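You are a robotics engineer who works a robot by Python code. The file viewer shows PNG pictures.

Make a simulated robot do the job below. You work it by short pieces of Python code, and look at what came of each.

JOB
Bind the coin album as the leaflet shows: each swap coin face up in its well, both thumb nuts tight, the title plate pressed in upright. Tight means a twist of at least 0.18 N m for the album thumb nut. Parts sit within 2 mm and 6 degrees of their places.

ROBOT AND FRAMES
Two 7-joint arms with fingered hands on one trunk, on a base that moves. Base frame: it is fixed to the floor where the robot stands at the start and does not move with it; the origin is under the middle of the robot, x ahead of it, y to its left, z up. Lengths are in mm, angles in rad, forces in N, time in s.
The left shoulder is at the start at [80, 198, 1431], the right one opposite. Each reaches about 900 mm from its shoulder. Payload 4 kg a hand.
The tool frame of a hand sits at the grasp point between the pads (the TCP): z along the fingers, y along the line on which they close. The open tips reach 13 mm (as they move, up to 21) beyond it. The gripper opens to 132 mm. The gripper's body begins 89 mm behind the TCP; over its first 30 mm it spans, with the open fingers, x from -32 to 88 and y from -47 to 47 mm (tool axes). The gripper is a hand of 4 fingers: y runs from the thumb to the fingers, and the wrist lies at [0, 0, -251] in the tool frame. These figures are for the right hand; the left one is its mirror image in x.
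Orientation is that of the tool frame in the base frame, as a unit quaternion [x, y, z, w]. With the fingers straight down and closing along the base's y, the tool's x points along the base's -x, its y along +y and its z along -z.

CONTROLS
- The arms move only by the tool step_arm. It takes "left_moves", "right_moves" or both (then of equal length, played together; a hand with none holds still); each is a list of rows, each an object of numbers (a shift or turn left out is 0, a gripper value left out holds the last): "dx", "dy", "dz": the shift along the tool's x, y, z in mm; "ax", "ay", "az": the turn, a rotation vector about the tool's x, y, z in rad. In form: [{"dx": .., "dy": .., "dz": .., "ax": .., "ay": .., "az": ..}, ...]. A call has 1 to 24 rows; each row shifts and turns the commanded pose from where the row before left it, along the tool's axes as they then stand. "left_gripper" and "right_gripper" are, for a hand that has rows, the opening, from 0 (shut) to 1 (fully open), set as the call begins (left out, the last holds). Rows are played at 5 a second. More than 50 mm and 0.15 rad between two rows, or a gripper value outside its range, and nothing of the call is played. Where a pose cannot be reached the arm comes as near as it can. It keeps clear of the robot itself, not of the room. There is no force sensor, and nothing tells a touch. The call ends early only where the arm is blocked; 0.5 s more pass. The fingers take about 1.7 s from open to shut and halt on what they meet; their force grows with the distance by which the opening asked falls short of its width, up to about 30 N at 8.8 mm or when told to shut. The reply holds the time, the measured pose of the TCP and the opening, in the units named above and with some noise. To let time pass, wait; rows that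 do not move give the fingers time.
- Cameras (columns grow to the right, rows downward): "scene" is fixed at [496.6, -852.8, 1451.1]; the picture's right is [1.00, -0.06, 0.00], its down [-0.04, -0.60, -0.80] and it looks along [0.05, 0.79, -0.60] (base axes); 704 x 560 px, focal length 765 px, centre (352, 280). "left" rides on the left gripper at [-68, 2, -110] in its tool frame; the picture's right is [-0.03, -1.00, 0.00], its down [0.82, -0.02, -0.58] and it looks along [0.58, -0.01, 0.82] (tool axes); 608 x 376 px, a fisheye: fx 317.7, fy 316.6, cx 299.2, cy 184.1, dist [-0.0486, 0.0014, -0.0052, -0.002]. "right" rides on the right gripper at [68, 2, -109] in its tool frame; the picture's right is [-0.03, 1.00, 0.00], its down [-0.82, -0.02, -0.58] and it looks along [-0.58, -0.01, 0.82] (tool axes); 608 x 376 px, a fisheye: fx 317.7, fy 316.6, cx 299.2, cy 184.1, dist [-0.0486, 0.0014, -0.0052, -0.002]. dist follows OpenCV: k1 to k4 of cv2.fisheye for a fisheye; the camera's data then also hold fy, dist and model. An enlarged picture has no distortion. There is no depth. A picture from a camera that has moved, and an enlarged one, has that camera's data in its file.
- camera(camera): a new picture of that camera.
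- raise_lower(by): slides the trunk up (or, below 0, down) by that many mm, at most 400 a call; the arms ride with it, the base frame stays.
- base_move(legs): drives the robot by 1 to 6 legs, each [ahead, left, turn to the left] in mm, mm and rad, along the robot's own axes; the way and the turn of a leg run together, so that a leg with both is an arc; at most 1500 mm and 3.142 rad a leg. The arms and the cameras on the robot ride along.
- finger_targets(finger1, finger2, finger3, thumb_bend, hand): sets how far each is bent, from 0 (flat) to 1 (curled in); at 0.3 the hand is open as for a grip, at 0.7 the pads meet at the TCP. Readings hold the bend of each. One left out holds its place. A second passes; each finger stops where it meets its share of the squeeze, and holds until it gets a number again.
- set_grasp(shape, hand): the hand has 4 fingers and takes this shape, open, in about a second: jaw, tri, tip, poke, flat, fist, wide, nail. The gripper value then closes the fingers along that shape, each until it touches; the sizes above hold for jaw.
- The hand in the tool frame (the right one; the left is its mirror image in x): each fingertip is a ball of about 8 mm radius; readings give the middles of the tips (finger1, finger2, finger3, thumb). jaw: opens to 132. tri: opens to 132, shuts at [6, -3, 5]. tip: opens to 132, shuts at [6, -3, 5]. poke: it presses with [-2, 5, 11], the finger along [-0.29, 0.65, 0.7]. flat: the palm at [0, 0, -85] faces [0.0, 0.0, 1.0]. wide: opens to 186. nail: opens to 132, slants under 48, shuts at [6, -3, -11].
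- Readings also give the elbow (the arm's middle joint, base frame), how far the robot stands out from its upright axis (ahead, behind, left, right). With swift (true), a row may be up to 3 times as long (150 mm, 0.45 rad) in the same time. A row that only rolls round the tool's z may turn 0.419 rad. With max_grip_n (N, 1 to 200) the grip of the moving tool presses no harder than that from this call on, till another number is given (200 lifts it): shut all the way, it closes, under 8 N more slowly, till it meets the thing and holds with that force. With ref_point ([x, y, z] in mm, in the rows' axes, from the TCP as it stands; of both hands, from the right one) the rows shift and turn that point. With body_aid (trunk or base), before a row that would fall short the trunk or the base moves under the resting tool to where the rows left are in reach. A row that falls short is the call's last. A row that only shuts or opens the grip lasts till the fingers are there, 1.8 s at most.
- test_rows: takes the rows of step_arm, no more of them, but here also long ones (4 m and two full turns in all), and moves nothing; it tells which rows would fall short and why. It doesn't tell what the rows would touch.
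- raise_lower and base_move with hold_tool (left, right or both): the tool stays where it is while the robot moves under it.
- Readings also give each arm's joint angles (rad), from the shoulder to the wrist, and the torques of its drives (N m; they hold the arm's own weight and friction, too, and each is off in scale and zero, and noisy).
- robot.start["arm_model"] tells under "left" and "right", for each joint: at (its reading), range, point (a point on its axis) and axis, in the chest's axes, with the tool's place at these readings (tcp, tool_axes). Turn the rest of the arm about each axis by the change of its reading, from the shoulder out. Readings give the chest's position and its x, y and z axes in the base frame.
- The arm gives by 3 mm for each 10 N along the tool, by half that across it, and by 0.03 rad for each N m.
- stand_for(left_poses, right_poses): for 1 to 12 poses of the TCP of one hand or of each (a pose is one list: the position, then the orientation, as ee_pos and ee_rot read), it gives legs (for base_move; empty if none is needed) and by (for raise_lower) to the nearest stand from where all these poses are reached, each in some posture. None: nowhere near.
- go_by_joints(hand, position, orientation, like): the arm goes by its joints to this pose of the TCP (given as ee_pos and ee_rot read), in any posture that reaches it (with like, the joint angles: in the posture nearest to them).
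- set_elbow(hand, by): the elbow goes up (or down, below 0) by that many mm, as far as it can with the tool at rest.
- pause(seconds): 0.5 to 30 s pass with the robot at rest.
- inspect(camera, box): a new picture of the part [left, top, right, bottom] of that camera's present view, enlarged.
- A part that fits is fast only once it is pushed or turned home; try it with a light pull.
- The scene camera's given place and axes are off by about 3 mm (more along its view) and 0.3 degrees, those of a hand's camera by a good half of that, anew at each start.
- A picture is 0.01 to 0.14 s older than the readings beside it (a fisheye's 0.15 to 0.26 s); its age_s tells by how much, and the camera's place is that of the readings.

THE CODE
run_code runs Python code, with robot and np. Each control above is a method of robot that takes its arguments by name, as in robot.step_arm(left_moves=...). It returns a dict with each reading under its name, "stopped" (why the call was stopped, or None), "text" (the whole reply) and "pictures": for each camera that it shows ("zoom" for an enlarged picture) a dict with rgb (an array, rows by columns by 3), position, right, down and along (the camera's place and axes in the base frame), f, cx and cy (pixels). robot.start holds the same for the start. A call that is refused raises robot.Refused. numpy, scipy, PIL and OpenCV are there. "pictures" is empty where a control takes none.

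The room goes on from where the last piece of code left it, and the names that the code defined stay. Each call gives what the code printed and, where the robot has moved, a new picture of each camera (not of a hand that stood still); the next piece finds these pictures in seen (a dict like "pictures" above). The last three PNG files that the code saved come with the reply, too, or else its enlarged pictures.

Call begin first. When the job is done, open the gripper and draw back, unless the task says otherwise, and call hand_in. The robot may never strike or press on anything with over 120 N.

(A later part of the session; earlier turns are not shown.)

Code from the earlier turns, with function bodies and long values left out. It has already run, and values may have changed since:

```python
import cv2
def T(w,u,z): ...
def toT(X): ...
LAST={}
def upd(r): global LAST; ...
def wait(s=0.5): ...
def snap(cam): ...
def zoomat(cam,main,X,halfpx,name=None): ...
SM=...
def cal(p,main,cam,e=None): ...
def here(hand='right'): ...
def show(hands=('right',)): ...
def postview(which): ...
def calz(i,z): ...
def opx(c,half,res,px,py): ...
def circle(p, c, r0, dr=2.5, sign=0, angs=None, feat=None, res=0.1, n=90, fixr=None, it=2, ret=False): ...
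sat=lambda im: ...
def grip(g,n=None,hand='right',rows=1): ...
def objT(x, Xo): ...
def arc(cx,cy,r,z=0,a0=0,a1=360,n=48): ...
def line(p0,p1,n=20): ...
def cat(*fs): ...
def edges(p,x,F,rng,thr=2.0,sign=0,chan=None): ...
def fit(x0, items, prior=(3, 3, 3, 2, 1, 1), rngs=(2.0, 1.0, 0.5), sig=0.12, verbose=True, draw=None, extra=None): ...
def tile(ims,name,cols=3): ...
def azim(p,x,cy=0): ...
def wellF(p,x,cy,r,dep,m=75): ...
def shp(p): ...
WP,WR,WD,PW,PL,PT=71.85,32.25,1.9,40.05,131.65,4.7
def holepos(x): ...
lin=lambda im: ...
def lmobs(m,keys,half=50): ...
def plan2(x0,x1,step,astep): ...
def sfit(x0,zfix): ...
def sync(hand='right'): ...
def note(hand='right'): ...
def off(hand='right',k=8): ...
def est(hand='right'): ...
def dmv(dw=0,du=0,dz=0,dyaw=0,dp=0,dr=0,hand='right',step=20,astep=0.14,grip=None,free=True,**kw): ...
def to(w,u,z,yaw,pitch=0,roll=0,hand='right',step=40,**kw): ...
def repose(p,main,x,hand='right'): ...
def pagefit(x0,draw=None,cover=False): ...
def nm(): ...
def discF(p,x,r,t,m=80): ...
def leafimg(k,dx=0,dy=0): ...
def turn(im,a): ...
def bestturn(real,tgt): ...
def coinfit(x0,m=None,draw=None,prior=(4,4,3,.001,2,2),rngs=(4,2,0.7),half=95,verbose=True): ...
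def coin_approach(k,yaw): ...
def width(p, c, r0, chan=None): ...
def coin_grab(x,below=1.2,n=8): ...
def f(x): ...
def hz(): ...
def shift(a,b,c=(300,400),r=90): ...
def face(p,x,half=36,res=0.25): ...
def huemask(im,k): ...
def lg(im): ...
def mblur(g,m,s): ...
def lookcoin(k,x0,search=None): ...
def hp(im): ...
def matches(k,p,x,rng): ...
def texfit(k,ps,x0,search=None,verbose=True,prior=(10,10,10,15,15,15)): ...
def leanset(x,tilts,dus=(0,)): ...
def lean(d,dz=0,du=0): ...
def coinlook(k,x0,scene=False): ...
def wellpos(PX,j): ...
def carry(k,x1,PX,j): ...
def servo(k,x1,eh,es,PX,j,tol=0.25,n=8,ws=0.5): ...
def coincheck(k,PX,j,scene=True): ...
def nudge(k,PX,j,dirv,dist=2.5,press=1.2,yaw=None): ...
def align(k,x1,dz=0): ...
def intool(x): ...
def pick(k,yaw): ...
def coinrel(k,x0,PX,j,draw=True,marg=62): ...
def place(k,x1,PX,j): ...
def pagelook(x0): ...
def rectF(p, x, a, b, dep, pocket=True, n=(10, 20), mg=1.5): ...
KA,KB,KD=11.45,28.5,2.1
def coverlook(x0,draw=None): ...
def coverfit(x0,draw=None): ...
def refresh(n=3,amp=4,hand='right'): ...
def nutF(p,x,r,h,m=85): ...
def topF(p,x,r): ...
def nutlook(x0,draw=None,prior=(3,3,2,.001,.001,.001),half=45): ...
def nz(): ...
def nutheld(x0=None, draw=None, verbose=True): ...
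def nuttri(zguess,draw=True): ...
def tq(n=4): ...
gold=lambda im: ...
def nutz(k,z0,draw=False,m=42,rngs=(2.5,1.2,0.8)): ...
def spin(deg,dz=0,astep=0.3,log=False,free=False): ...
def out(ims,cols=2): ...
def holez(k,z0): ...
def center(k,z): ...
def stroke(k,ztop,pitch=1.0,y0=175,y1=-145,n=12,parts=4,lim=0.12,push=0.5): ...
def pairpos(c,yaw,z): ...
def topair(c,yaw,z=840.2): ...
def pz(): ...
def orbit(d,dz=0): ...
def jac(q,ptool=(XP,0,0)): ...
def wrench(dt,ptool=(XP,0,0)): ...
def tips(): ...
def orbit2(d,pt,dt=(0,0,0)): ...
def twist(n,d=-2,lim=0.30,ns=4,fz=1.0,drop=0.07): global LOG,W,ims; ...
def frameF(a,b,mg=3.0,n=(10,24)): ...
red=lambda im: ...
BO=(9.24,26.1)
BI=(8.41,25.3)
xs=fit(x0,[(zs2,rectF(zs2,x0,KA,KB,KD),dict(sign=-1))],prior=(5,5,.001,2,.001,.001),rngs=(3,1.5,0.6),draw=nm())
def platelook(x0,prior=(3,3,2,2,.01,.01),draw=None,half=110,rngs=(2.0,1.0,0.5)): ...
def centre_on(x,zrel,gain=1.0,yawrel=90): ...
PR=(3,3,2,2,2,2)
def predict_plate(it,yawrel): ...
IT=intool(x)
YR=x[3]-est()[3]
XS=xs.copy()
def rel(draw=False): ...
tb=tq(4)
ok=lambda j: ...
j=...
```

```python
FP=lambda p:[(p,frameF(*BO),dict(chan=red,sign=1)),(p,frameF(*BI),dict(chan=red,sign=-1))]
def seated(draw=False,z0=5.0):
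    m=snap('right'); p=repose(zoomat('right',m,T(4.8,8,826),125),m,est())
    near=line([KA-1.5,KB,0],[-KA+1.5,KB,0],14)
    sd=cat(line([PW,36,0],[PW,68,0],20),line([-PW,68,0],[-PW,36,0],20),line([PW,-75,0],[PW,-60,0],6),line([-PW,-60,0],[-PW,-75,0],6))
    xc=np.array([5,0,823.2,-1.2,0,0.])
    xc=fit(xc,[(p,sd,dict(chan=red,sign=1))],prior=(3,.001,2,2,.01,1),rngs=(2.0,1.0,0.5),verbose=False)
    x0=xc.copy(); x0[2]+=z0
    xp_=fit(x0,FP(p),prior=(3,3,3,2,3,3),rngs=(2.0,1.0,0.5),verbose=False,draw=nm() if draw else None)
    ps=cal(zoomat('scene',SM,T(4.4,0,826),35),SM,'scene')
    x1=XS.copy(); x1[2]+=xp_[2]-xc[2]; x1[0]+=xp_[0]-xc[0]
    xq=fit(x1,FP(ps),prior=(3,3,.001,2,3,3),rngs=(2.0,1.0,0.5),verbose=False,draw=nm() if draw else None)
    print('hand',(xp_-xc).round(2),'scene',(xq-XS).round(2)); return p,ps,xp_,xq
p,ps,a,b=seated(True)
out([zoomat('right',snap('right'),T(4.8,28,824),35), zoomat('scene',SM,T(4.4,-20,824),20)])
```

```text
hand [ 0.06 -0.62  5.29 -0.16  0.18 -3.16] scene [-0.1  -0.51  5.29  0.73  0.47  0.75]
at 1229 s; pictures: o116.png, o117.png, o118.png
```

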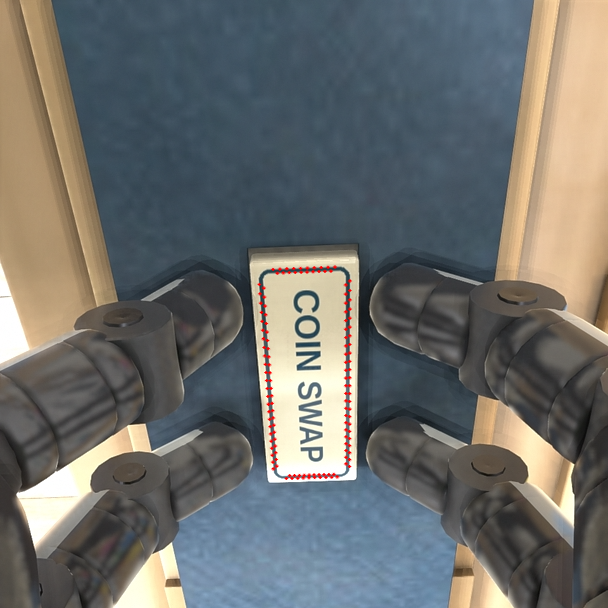

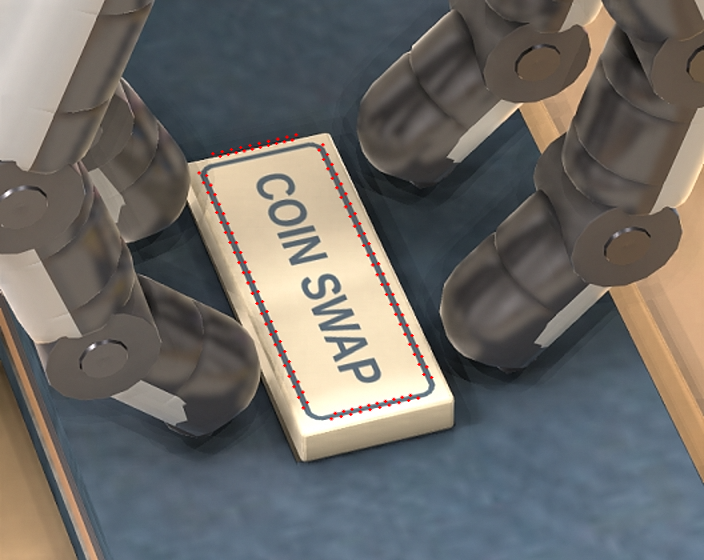

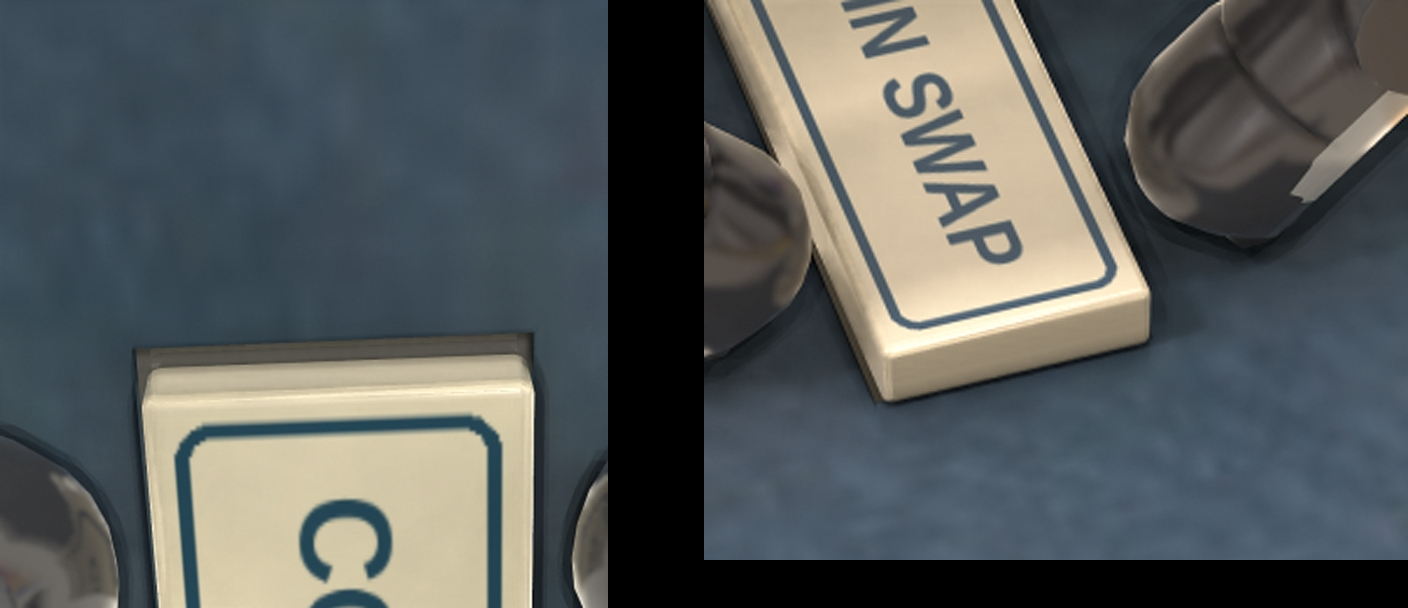

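```python
e0=est().copy(); ZN=e0[2]; print(e0)
dmv(0,0,15,step=6,free=False); grip(1/132); wait()
dmv(0.9,-57.5,0,step=15); dmv(0,0,-14.2,step=5); wait(); print(est(),tips())
def pl2(x0,draw=None):
    m=snap('right'); p=repose(zoomat('right',m,T(4.8,4,826),125),m,est())
    sd=cat(line([PW,0,0],[PW,40,0],20),line([-PW,40,0],[-PW,0,0],20))
    near=line([KA-1.5,KB,0],[-KA+1.5,KB,0],14)
    xc=fit(np.array([5,0,823.2,-1.2,0,0.]),[(p,sd,dict(chan=red,sign=1))],prior=(3,.001,2,2,.01,.01),rngs=(2.0,1.0,0.5),verbose=False)
    x=fit(x0,FP(p),prior=(3,3,3,2,3,3),rngs=(1.2,0.8,0.5),verbose=False,draw=draw)
    print('plate-cover',(x-xc).round(2),'IT',intool(x).round(2)); return x,p
x,p=pl2(np.array([5,-0.7,828.5,-1.2,0,-2]),nm())
out([zoomat('scene',SM,T(4.4,-20,826),40)])
```

```text
[  4.669   0.747 838.598 -92.084   0.072  -0.015]
[  5.486 -56.896 839.349 -92.102   0.076   0.049] [[18.3, 4.6, 4.1], [-17.9, 4.0, 4.4], [-17.2, -5.0, 3.8], [17.5, -3.8, 3.9]]
plate-cover [ 0.04 -0.52  6.19  0.12 -4.66 -2.93] IT [56.31 -2.57  9.89]
at 1235 s; pictures: scene, right, o119.png, o120.png
```

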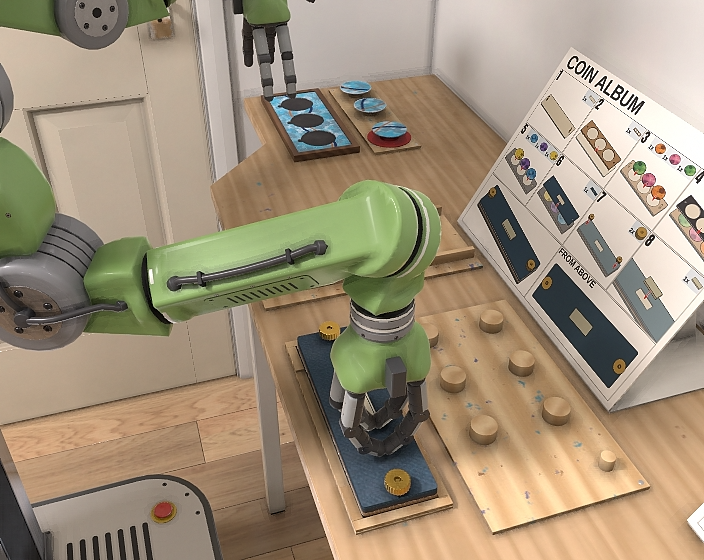

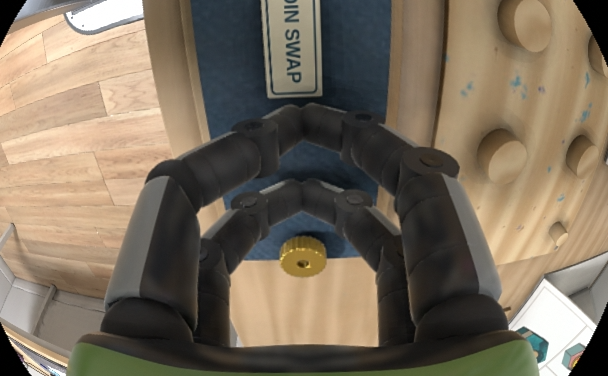

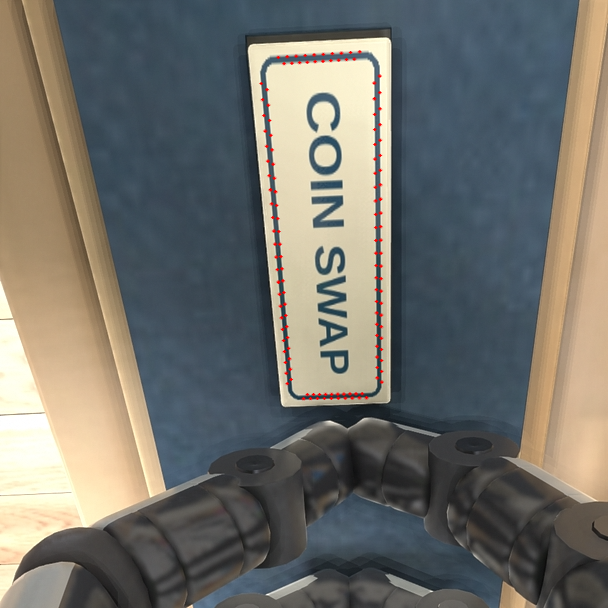

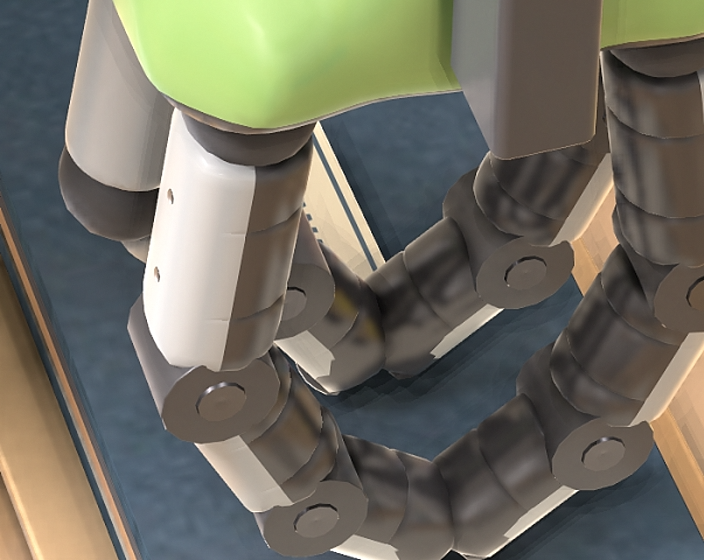

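```python
def pl2(x0,draw=None,rngs=(1.2,0.8,0.5)):
    m=snap('right'); p=repose(zoomat('right',m,T(4.8,4,826),125),m,est())
    x=fit(x0,FP(p),prior=(3,3,3,2,.01,3),rngs=rngs,verbose=False,draw=draw)
    print('plate',x.round(2),'IT',intool(x).round(2)); return x,p
x[4]=0; x[2]=828.5
dmv(-2.0,2.2,-0.7,free=False); wait(); tb=tq(4); x,p=pl2(x); ims=[p]
for i in range(5):
    dmv(0,0.6,0,free=False); W=wrench(tq(2)-tb,(24,0,9)); print(W[:3].round(1),end=' '); x,p=pl2(x); ims.append(p)
    if W[0]>3: break
out([i['rgb'][0:470,180:480] for i in ims],6)
```

```text
plate [  5.61  -0.6  828.96  -1.37  -0.    -4.01] IT [54.12  0.13  9.76]
[-0.1  0.3 -0.2] plate [  5.67  -0.45 829.42  -1.37  -0.    -4.1 ] IT [53.67  0.21  9.3 ]
[ 0.1  0.1 -0.1] plate [  5.73  -0.32 828.83  -1.36  -0.    -4.12] IT [53.21  0.28  9.89]
[-0.1 -0.1 -0.6] plate [  5.79  -2.05 827.69  -1.22  -0.     0.07] IT [50.88  0.43 11.03]
[-0.   0.1  0.4] plate [  5.53  -2.9  827.15  -1.23  -0.     0.43] IT [49.42  0.22 11.57]
[0.1 0.  0. ] plate [  5.54  -2.29 827.15  -1.22  -0.     0.39] IT [49.44  0.23 11.56]
at 1246 s; pictures: scene, right, o121.png
```

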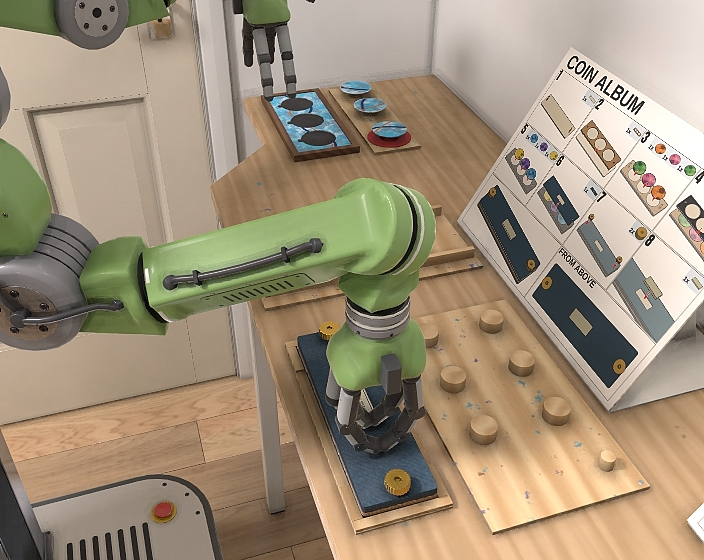

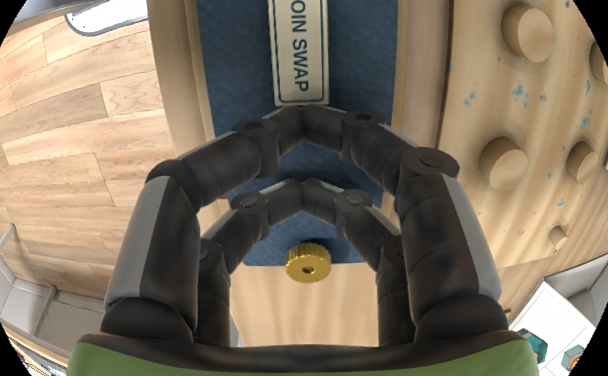

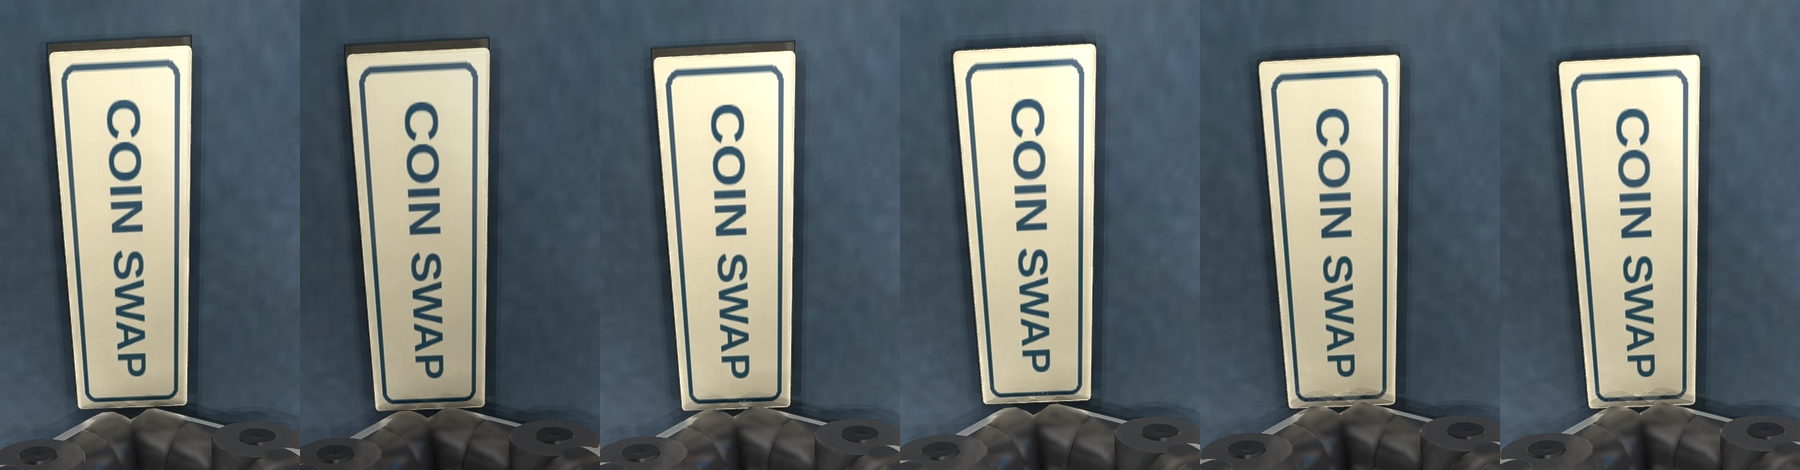

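```python
dmv(0,-3,2,step=2,free=False); dmv(0,0,15,step=6)
grip(40/132); to(4.8,0.5,852,-91.3,step=15); wait(); refresh(2,3)
def seat2(draw=False,z0=4.2):
    m=snap('right'); p=repose(zoomat('right',m,T(4.8,8,826),125),m,est())
    sd=cat(line([PW,20,0],[PW,68,0],20),line([-PW,68,0],[-PW,20,0],20))
    xc=fit(np.array([5,0,823.2,-1.2,0,0.]),[(p,sd,dict(chan=red,sign=1))],prior=(3,.001,2,2,.01,.01),rngs=(2.0,1.0,0.5),verbose=False)
    x0=xc.copy(); x0[2]+=z0
    xp_=fit(x0,FP(p),prior=(3,3,3,2,.01,3),rngs=(1.4,0.8,0.5),verbose=False)
    print('hand',(xp_-xc).round(2),xc.round(2))
    ps=cal(zoomat('scene',SM,T(4.4,0,826),35),SM,'scene')
    x1=XS.copy(); x1[2]+=z0
    xq=fit(x1,FP(ps),prior=(3,3,.001,2,.01,3),rngs=(1.4,0.8,0.5),verbose=True,draw=nm() if draw else None)
    print('scene',(xq-XS).round(2)); return p,ps,xp_,xq
p,ps,a,b=seat2(True); XQ0=b.copy()
e1=zoomat('scene',SM,T(4.4,-20,824),20); e2=zoomat('right',snap('right'),T(4.8,28,824),35)
out([p,e2,e1],3); E1=e1;E2=e2
```

```text
off [-0.946  3.086  0.075 -0.397  0.284  0.066] sd [0.686 0.887 0.511] 5
hand [ 0.12  1.3   4.35  0.05  0.   -1.15] [  5.54  -0.   823.28  -1.34  -0.    -0.  ]
fit [  4.621   0.128 827.4    -1.113   0.      0.553] n [68, 68] med [0.01, 0.01]
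scene [-0.05 -0.41  4.2   0.17  0.    0.55]
at 1253 s; pictures: scene, right, o122.png, o123.png
```

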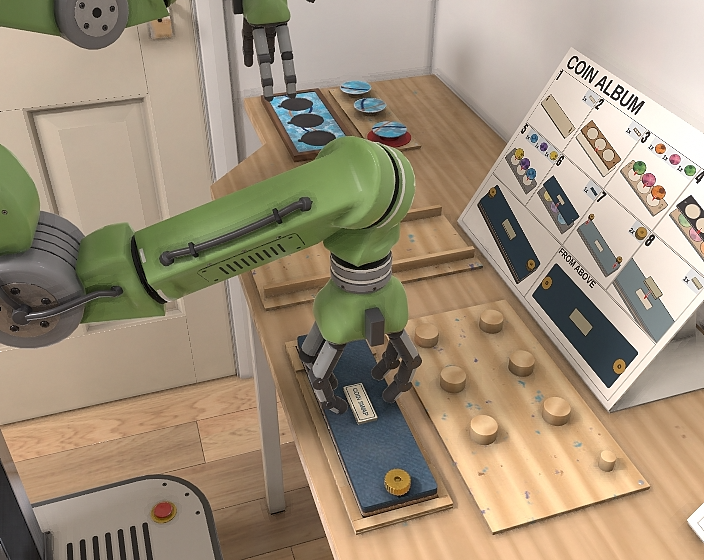

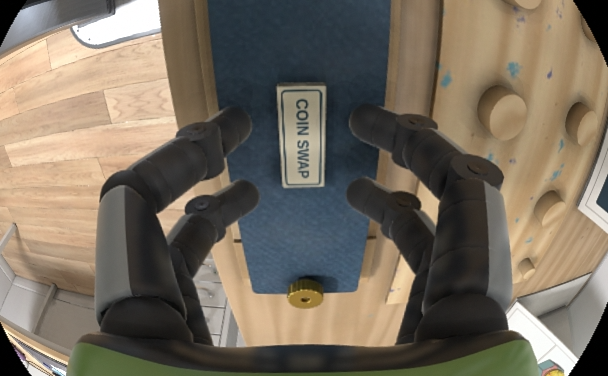

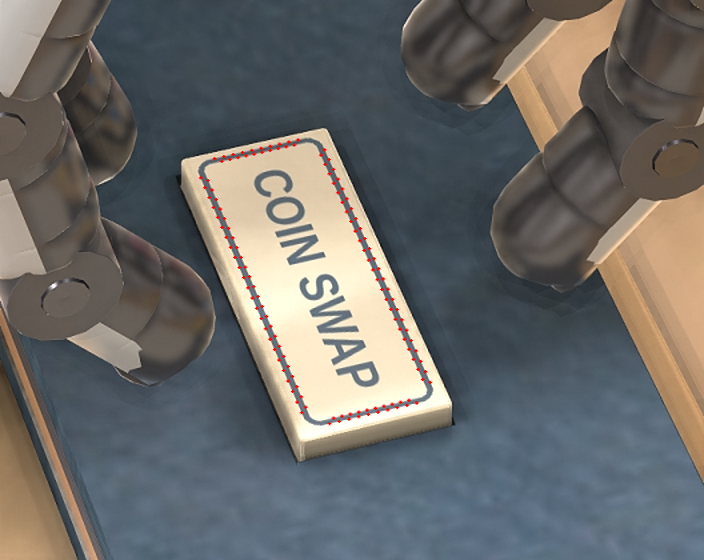

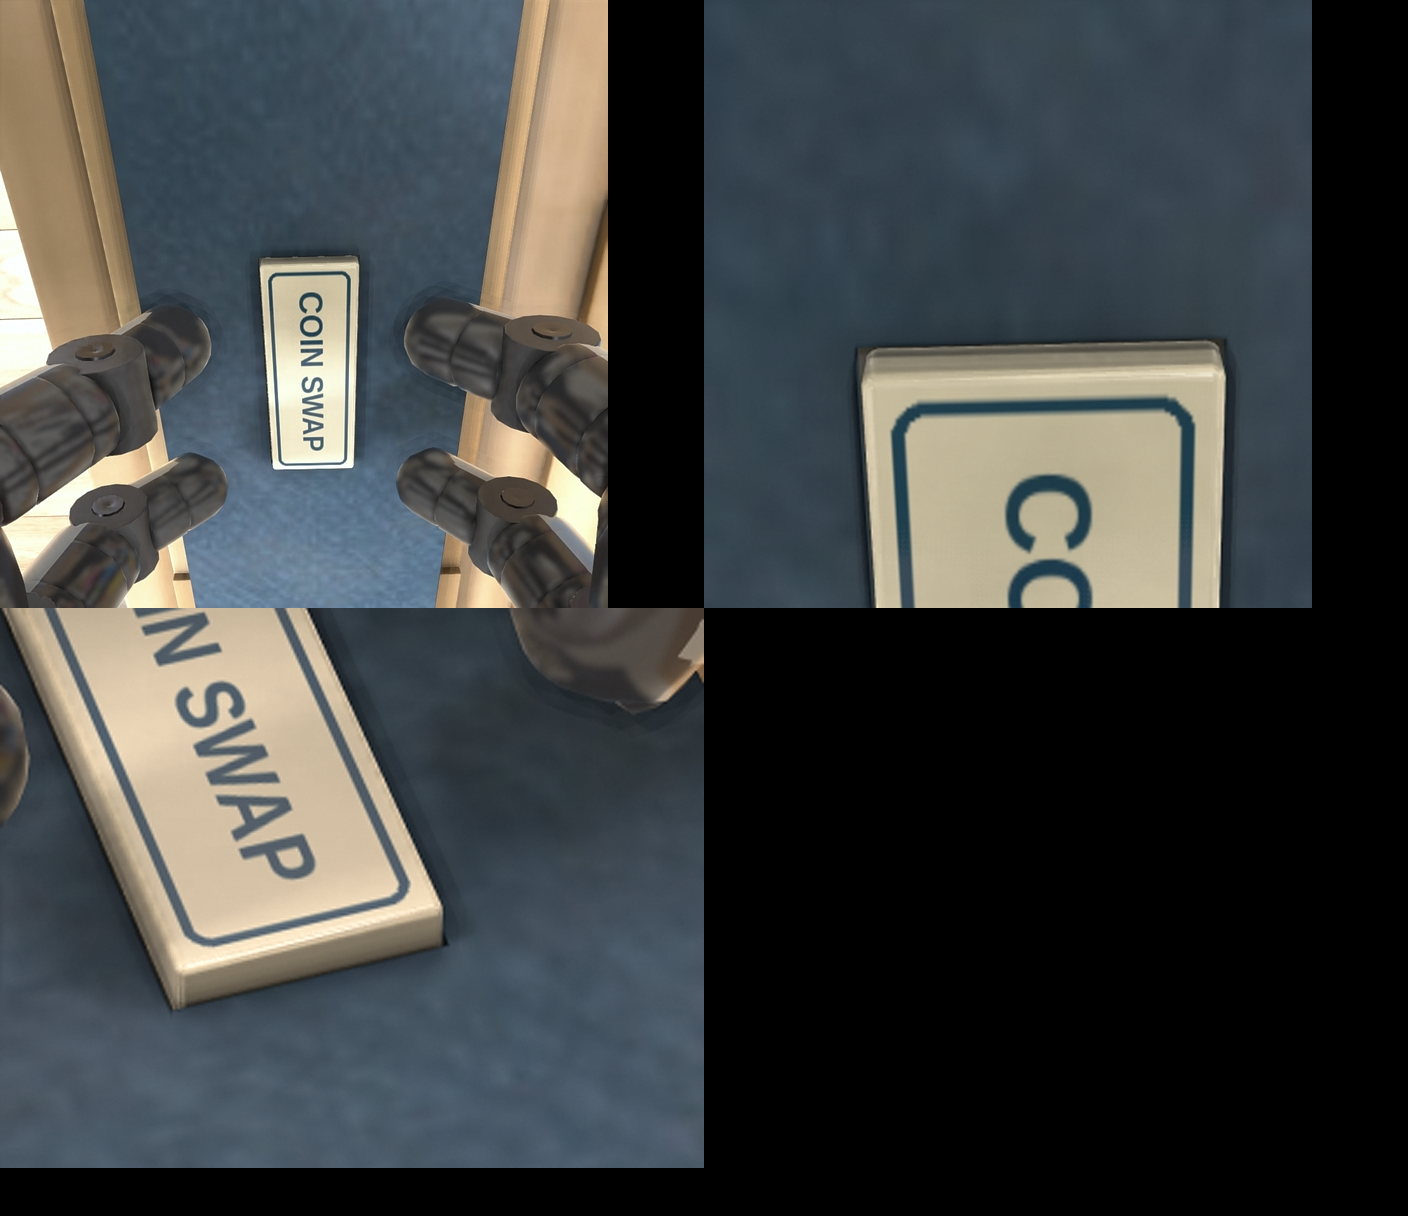

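```python
grip(0,30); wait(); to(4.9,0.6,845,-91.3,step=4); wait(); tb=tq(6); print(tips(),est())
def pl3(x0):
    ps=cal(zoomat('scene',SM,T(4.4,0,826),35),SM,'scene'); return ps
ims=[]; zlog=[]
for i in range(16):
    dmv(0,0,-1.5,free=False); W=wrench(tq(2)-tb,(0,0,14)); print('cmd z %.1f'%est()[2],'meas %.1f'%here()[2],'F',W[:3].round(1),np.array(tips())[:,1:].ravel())
    if i%3==2: ims.append(pl3(None))
    if W[2]>25: break
ims.append(pl3(None)); out(ims[-4:],2)
```

```text
[[18.2, 6.0, 4.3], [-18.1, 4.7, 4.1], [-17.9, -5.1, 3.0], [18.4, -2.8, 3.9]] [  4.968   0.456 844.767 -91.275   0.054   0.006]
cmd z 843.3 meas 843.2 F [-0.1 -0.2  0.1] [ 6.   4.3  4.7  4.1 -5.1  3.  -2.8  3.9]
cmd z 841.8 meas 842.2 F [0.  0.2 0.4] [ 6.   4.3  4.7  4.1 -5.1  3.  -2.8  3.9]
cmd z 840.3 meas 841.3 F [-0.6  0.9  3.5] [ 6.   4.3  4.7  4.1 -5.1  3.  -2.1  4.2]
cmd z 838.8 meas 841.3 F [-1.   0.3  6. ] [ 6.   4.3  4.7  4.1 -5.1  3.  -3.1  5.2]
cmd z 837.3 meas 841.2 F [-1.   1.6  9.3] [ 6.   4.3  4.7  4.1 -5.1  3.  -3.3  4.8]
cmd z 835.8 meas 841.2 F [ 1.4  3.3 14.4] [ 4.9  4.9  4.7  4.1 -5.1  3.  -3.3  4.8]
cmd z 834.3 meas 841.1 F [-0.2  3.  16.1] [ 5.1  4.3  4.7  4.1 -5.1  3.  -2.8  4.9]
cmd z 832.8 meas 841.1 F [ 0.   3.7 20.8] [ 4.8  4.6  4.7  4.1 -5.1  3.  -2.8  4.9]
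cmd z 831.3 meas 841.0 F [ 0.2  4.4 22.9] [ 5.4  4.6  4.7  4.1 -5.1  3.  -2.8  4.9]
cmd z 829.8 meas 841.0 F [ 0.5  4.9 27.3] [ 5.2  4.7  4.7  4.1 -5.1  3.  -2.8  4.9]
at 1274 s; pictures: scene, right, o124.png
```

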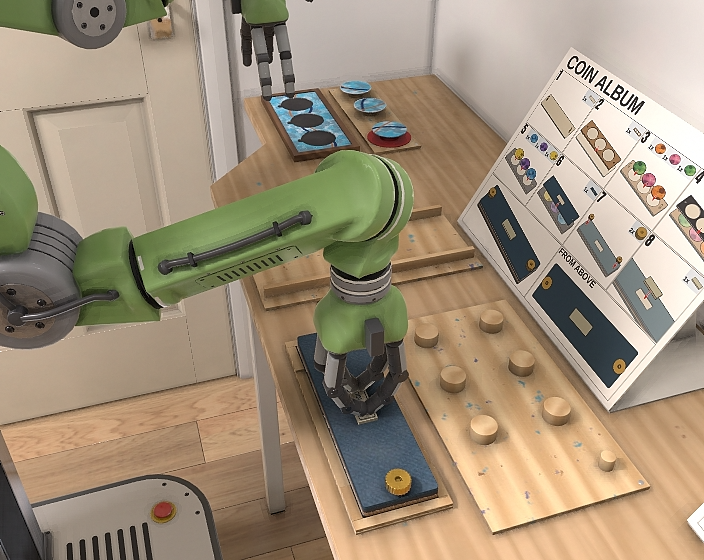

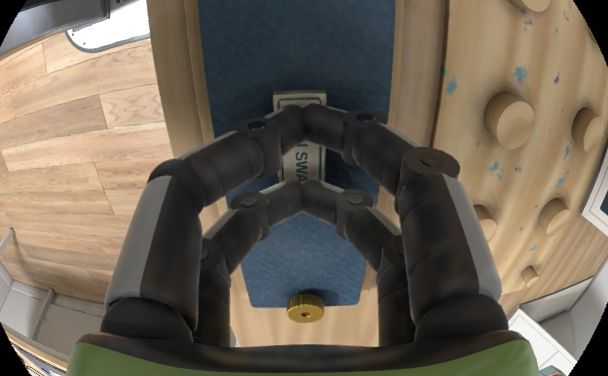

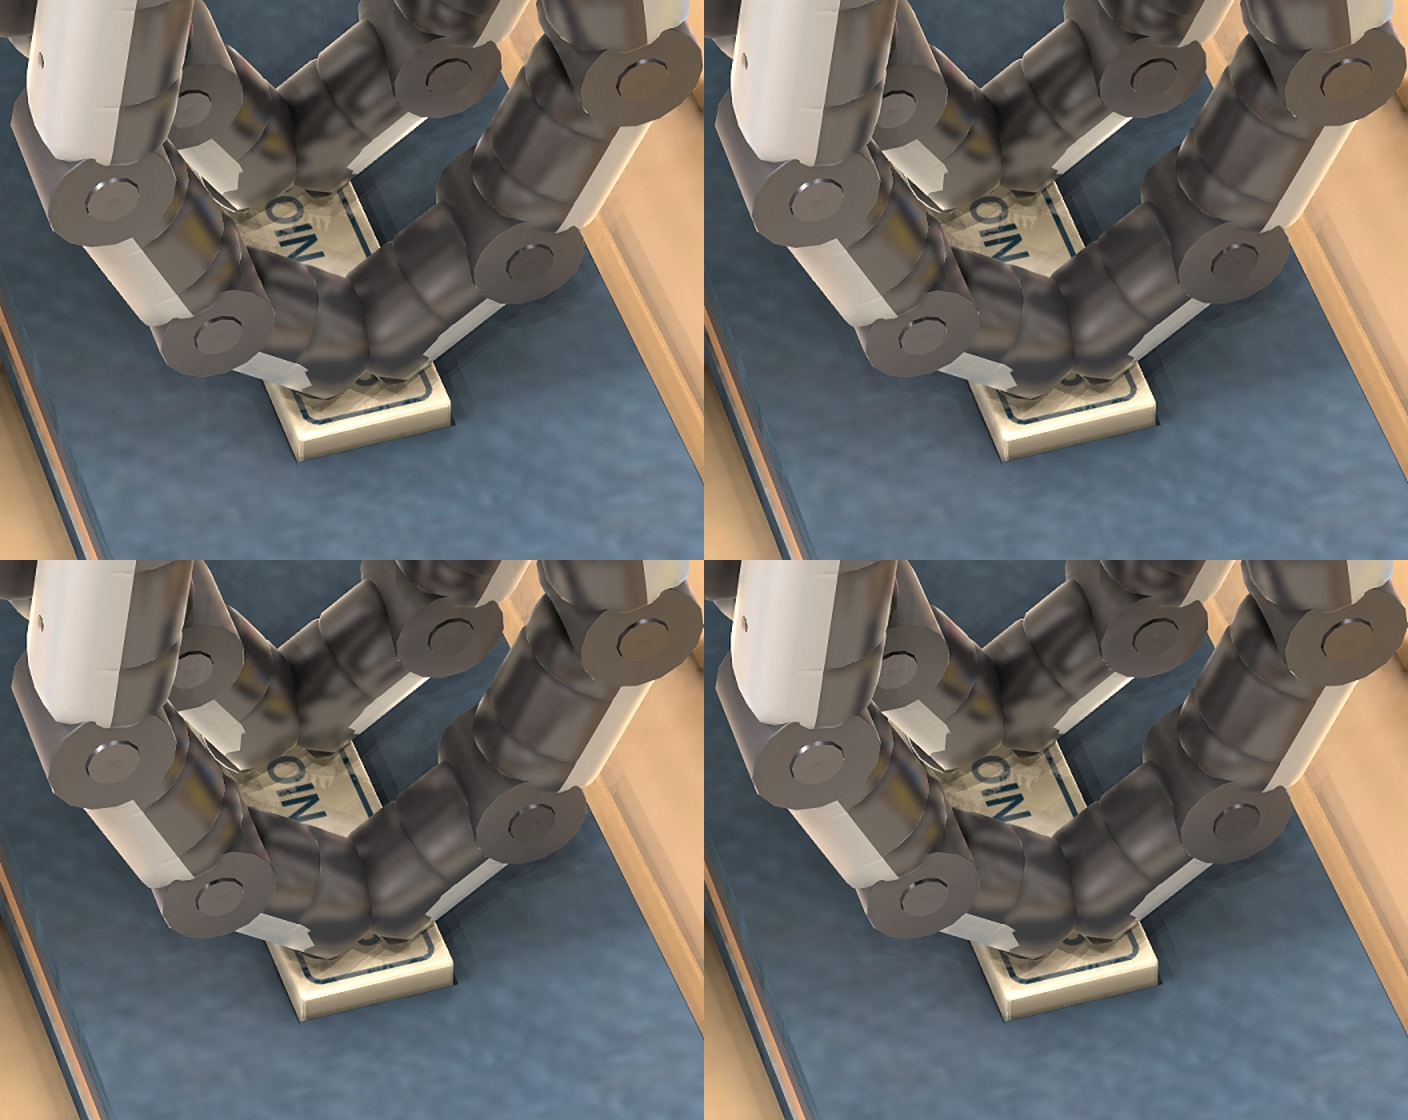

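```python
for i in range(8):
    dmv(-0.25,0,-1.5,free=False); W=wrench(tq(2)-tb,(0,0,14)); print('cmd z %.1f'%est()[2],'meas %.1f'%here()[2],'F',W[:3].round(1),np.array(tips())[:,1:].ravel())
    if W[2]>43: break
wait(1); e3=pl3(None)
e=est(); dmv(4.9-e[0],0,843-e[2],step=2,free=False); dmv(0,0,10,step=4); grip(40/132); wait()
p,ps,a,b=seat2(False)
e1=zoomat('scene',SM,T(4.4,-20,824),20); e2=zoomat('right',snap('right'),T(4.8,28,824),35)
out([E1,e1,E2,e2],2)
```

```text
cmd z 828.3 meas 840.9 F [ 1.2  3.7 29. ] [ 6.2  4.7  4.7  4.1 -5.1  3.  -2.8  4.9]
cmd z 826.8 meas 840.9 F [ 1.4  4.7 34.1] [ 6.2  4.7  4.7  4.1 -5.1  3.  -2.8  4.9]
cmd z 825.3 meas 840.9 F [ 1.6  4.9 36.3] [ 6.2  4.7  4.7  4.1 -5.1  3.  -2.8  4.9]
cmd z 823.8 meas 840.8 F [ 1.7  5.3 38.1] [ 6.2  4.7  4.7  4.1 -5.1  3.  -2.8  4.9]
cmd z 822.3 meas 841.3 F [ 2.2  6.6 43. ] [ 6.2  4.7  4.7  4.1 -5.1  3.  -2.8  4.9]
cmd z 820.8 meas 841.2 F [ 2.2  7.  45.3] [ 5.4  4.8  4.7  4.1 -5.1  3.  -2.8  4.9]
hand [-0.01  0.97  4.58  0.01  0.   -1.34] [  5.76  -0.   823.44  -1.11  -0.    -0.  ]
fit [  5.21    0.697 827.4    -0.851   0.      0.566] n [68, 68] med [0.0, 0.01]
scene [0.54 0.16 4.2  0.43 0.   0.57]
at 1288 s; pictures: scene, right, o125.png
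```

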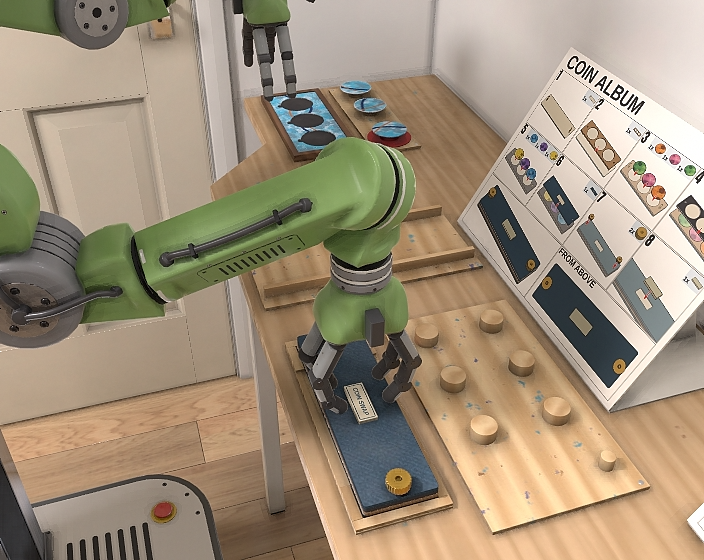

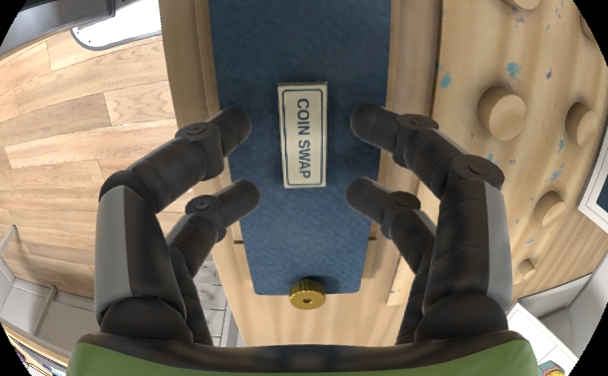

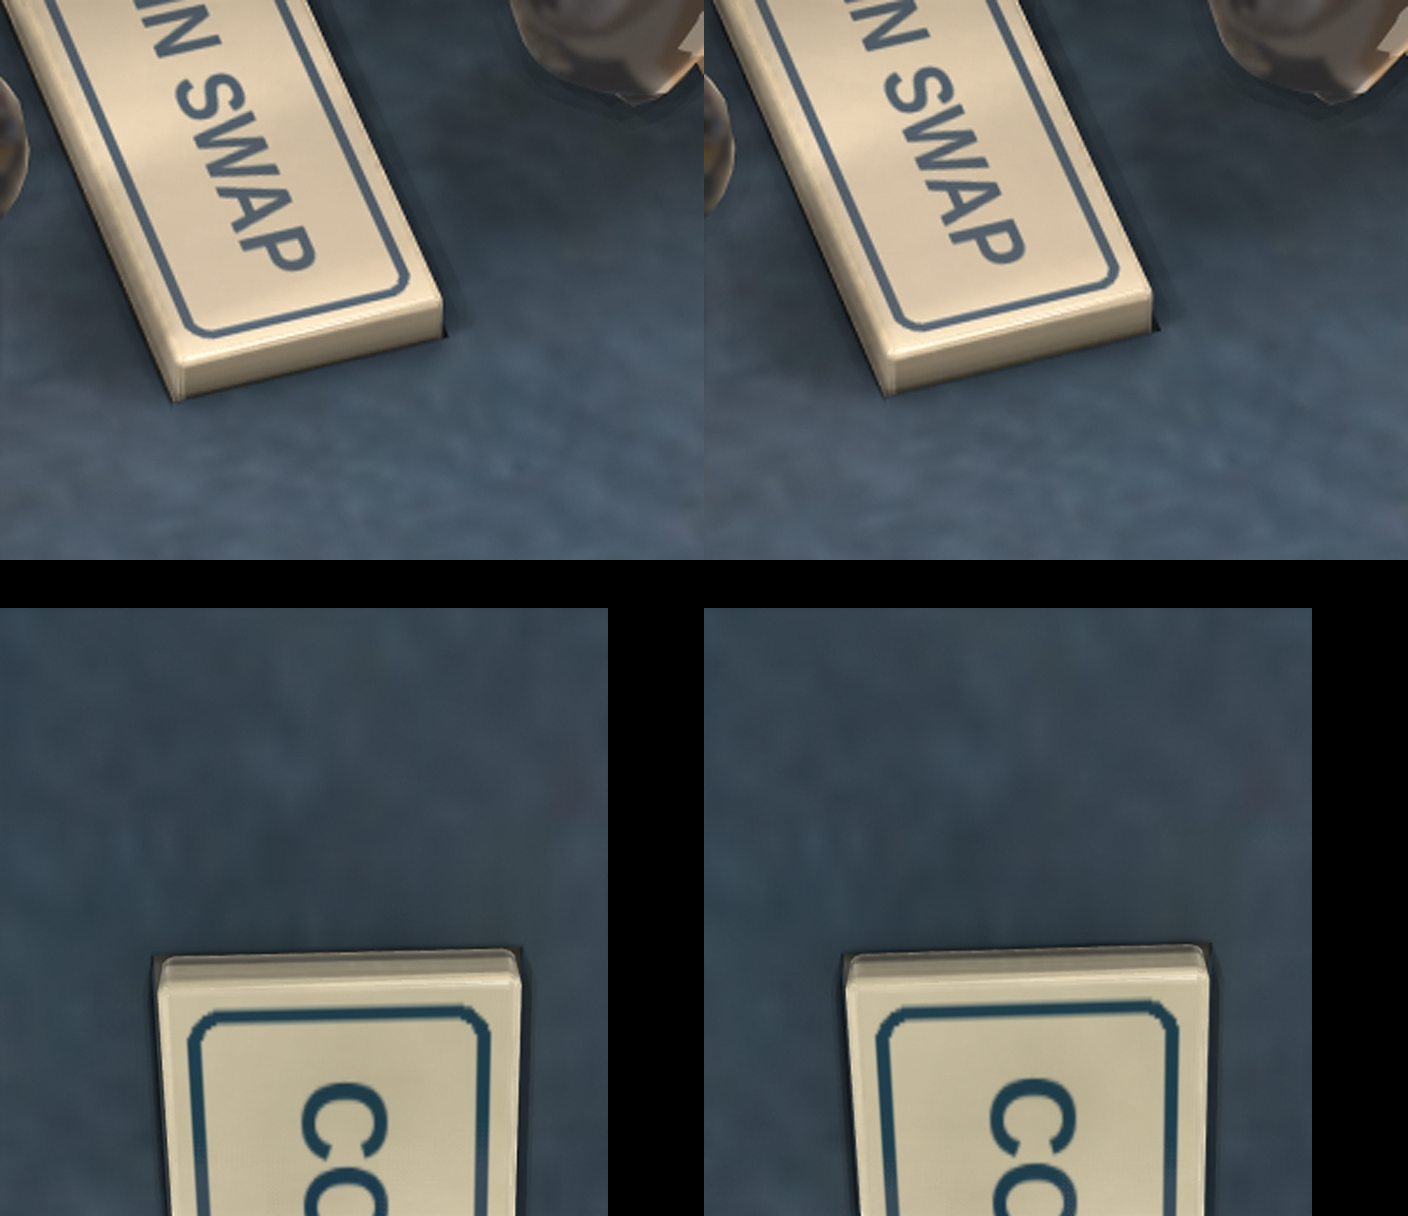

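```python
dmv(0,0,870-est()[2],step=8)
upd(robot.set_grasp(shape='nail',hand='right'))
ims=[]
for g in (44,32,22,14):
    grip(g/132); wait(); print(g,LAST['right_gripper_width'],tips())
    if g in(32,22): ims.append(zoomat('scene',SM,T(4.8,-10,865),45))
grip(32/132); wait()
out(ims)
```

```text
44 41.9 [[17.5, 30.1, -11.1], [-18.5, 28.5, -11.0], [-17.7, -29.5, -11.0], [18.8, -30.1, -11.2]]
32 29.5 [[18.6, 23.5, -10.9], [-17.7, 24.3, -11.1], [-17.9, -23.3, -10.9], [18.2, -23.8, -10.3]]
22 21.0 [[18.5, 19.0, -11.5], [-17.6, 19.3, -11.1], [-18.1, -19.1, -10.7], [18.2, -19.4, -10.5]]
14 12.9 [[18.2, 14.3, -10.7], [-19.1, 14.8, -10.6], [-18.3, -14.5, -10.4], [17.0, -15.2, -11.1]]
at 1299 s; pictures: scene, right, o126.png
```

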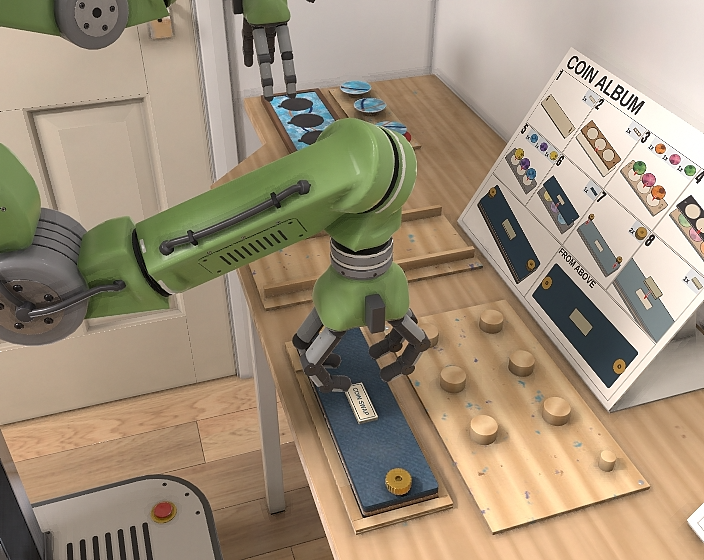

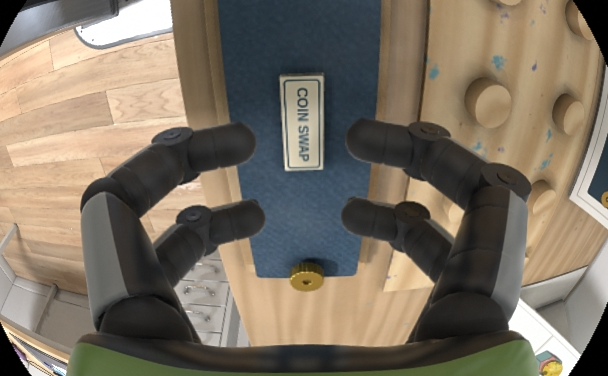

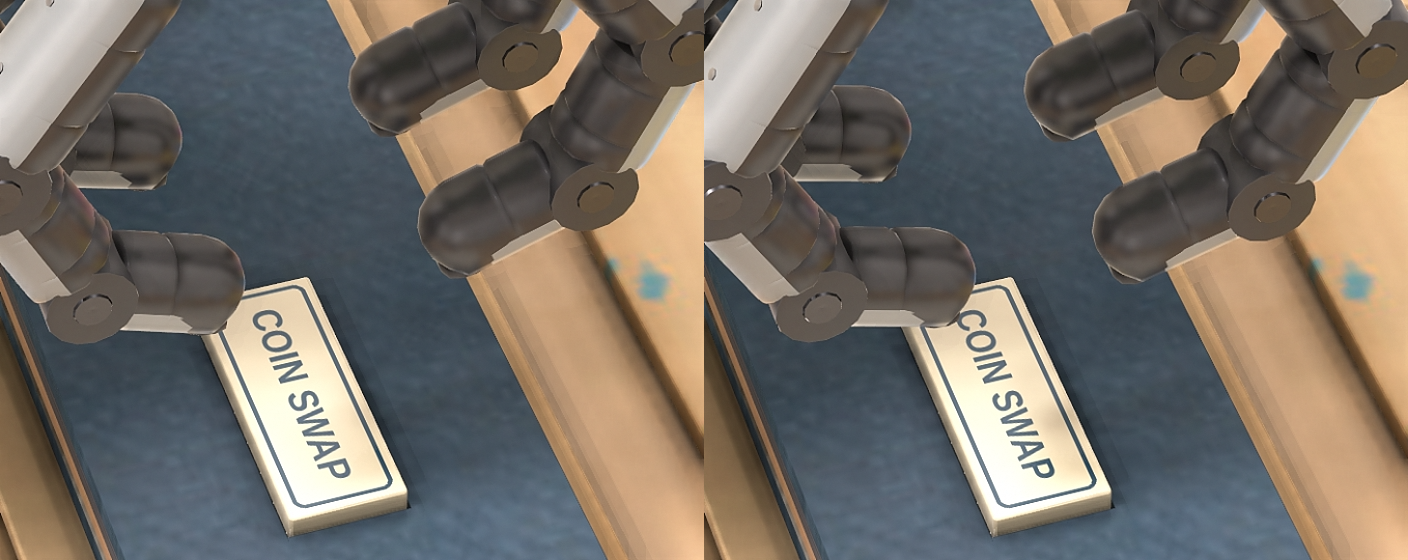

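```python
to(5.4,0.8,826,-91.0,step=6); wait(); tb=tq(5)
for i in range(10):
    dmv(0,0,-0.7,free=False); W=wrench(tq(2)-tb,(0,0,0)); print('z %.1f'%est()[2],W[:3].round(1))
    if W[2]>1.5: break
dmv(0,0,0.5,free=False)
def sz(): return zoomat('scene',SM,T(5,-22,824),16)
ims=[sz()]
grip(0,5); wait(1); W=wrench(tq(3)-tb,(0,0,0)); print('shut',LAST['right_gripper_width'],tips(),W[:3].round(1)); ims.append(sz())
for i in range(4):
    dmv(0,0,0.6,free=False); W=wrench(tq(3)-tb,(0,0,0)); print('z %.1f'%est()[2],W[:3].round(1),LAST['right_gripper_width']); ims.append(sz())
out([cv2.resize(i['rgb'],None,fx=.8,fy=.8) for i in ims],3)
```

```text
z 825.2 [-0.1 -0.4 -0.5]
z 824.5 [ 0.2 -0.6 -0.8]
z 823.8 [-0.  -0.1 -0.1]
z 823.1 [-0.  -0.5 -0.9]
z 822.4 [-0.1 -0.4 -0.5]
z 821.7 [-0.1 -0.4 -0.3]
z 821.0 [-0.1  0.2  0.2]
z 820.3 [-0.2 -0.6 -0.5]
z 819.6 [-0.  -0.7  2.3]
shut 13.9 [[17.6, 13.4, -9.8], [-17.8, 15.4, -11.4], [-17.4, -16.3, -10.4], [18.1, -16.0, -11.7]] [-0.2 -1.2  3. ]
z 820.7 [ 1.8 -0.9  1.5] 13.9
z 821.3 [-0.9 -0.3 -1.1] 13.7
z 821.9 [ 0.9 -0.6 -2. ] 13.3
z 822.5 [ 1.  -0.1 -4.1] 13.7
at 1329 s; pictures: scene, right, o127.png
```

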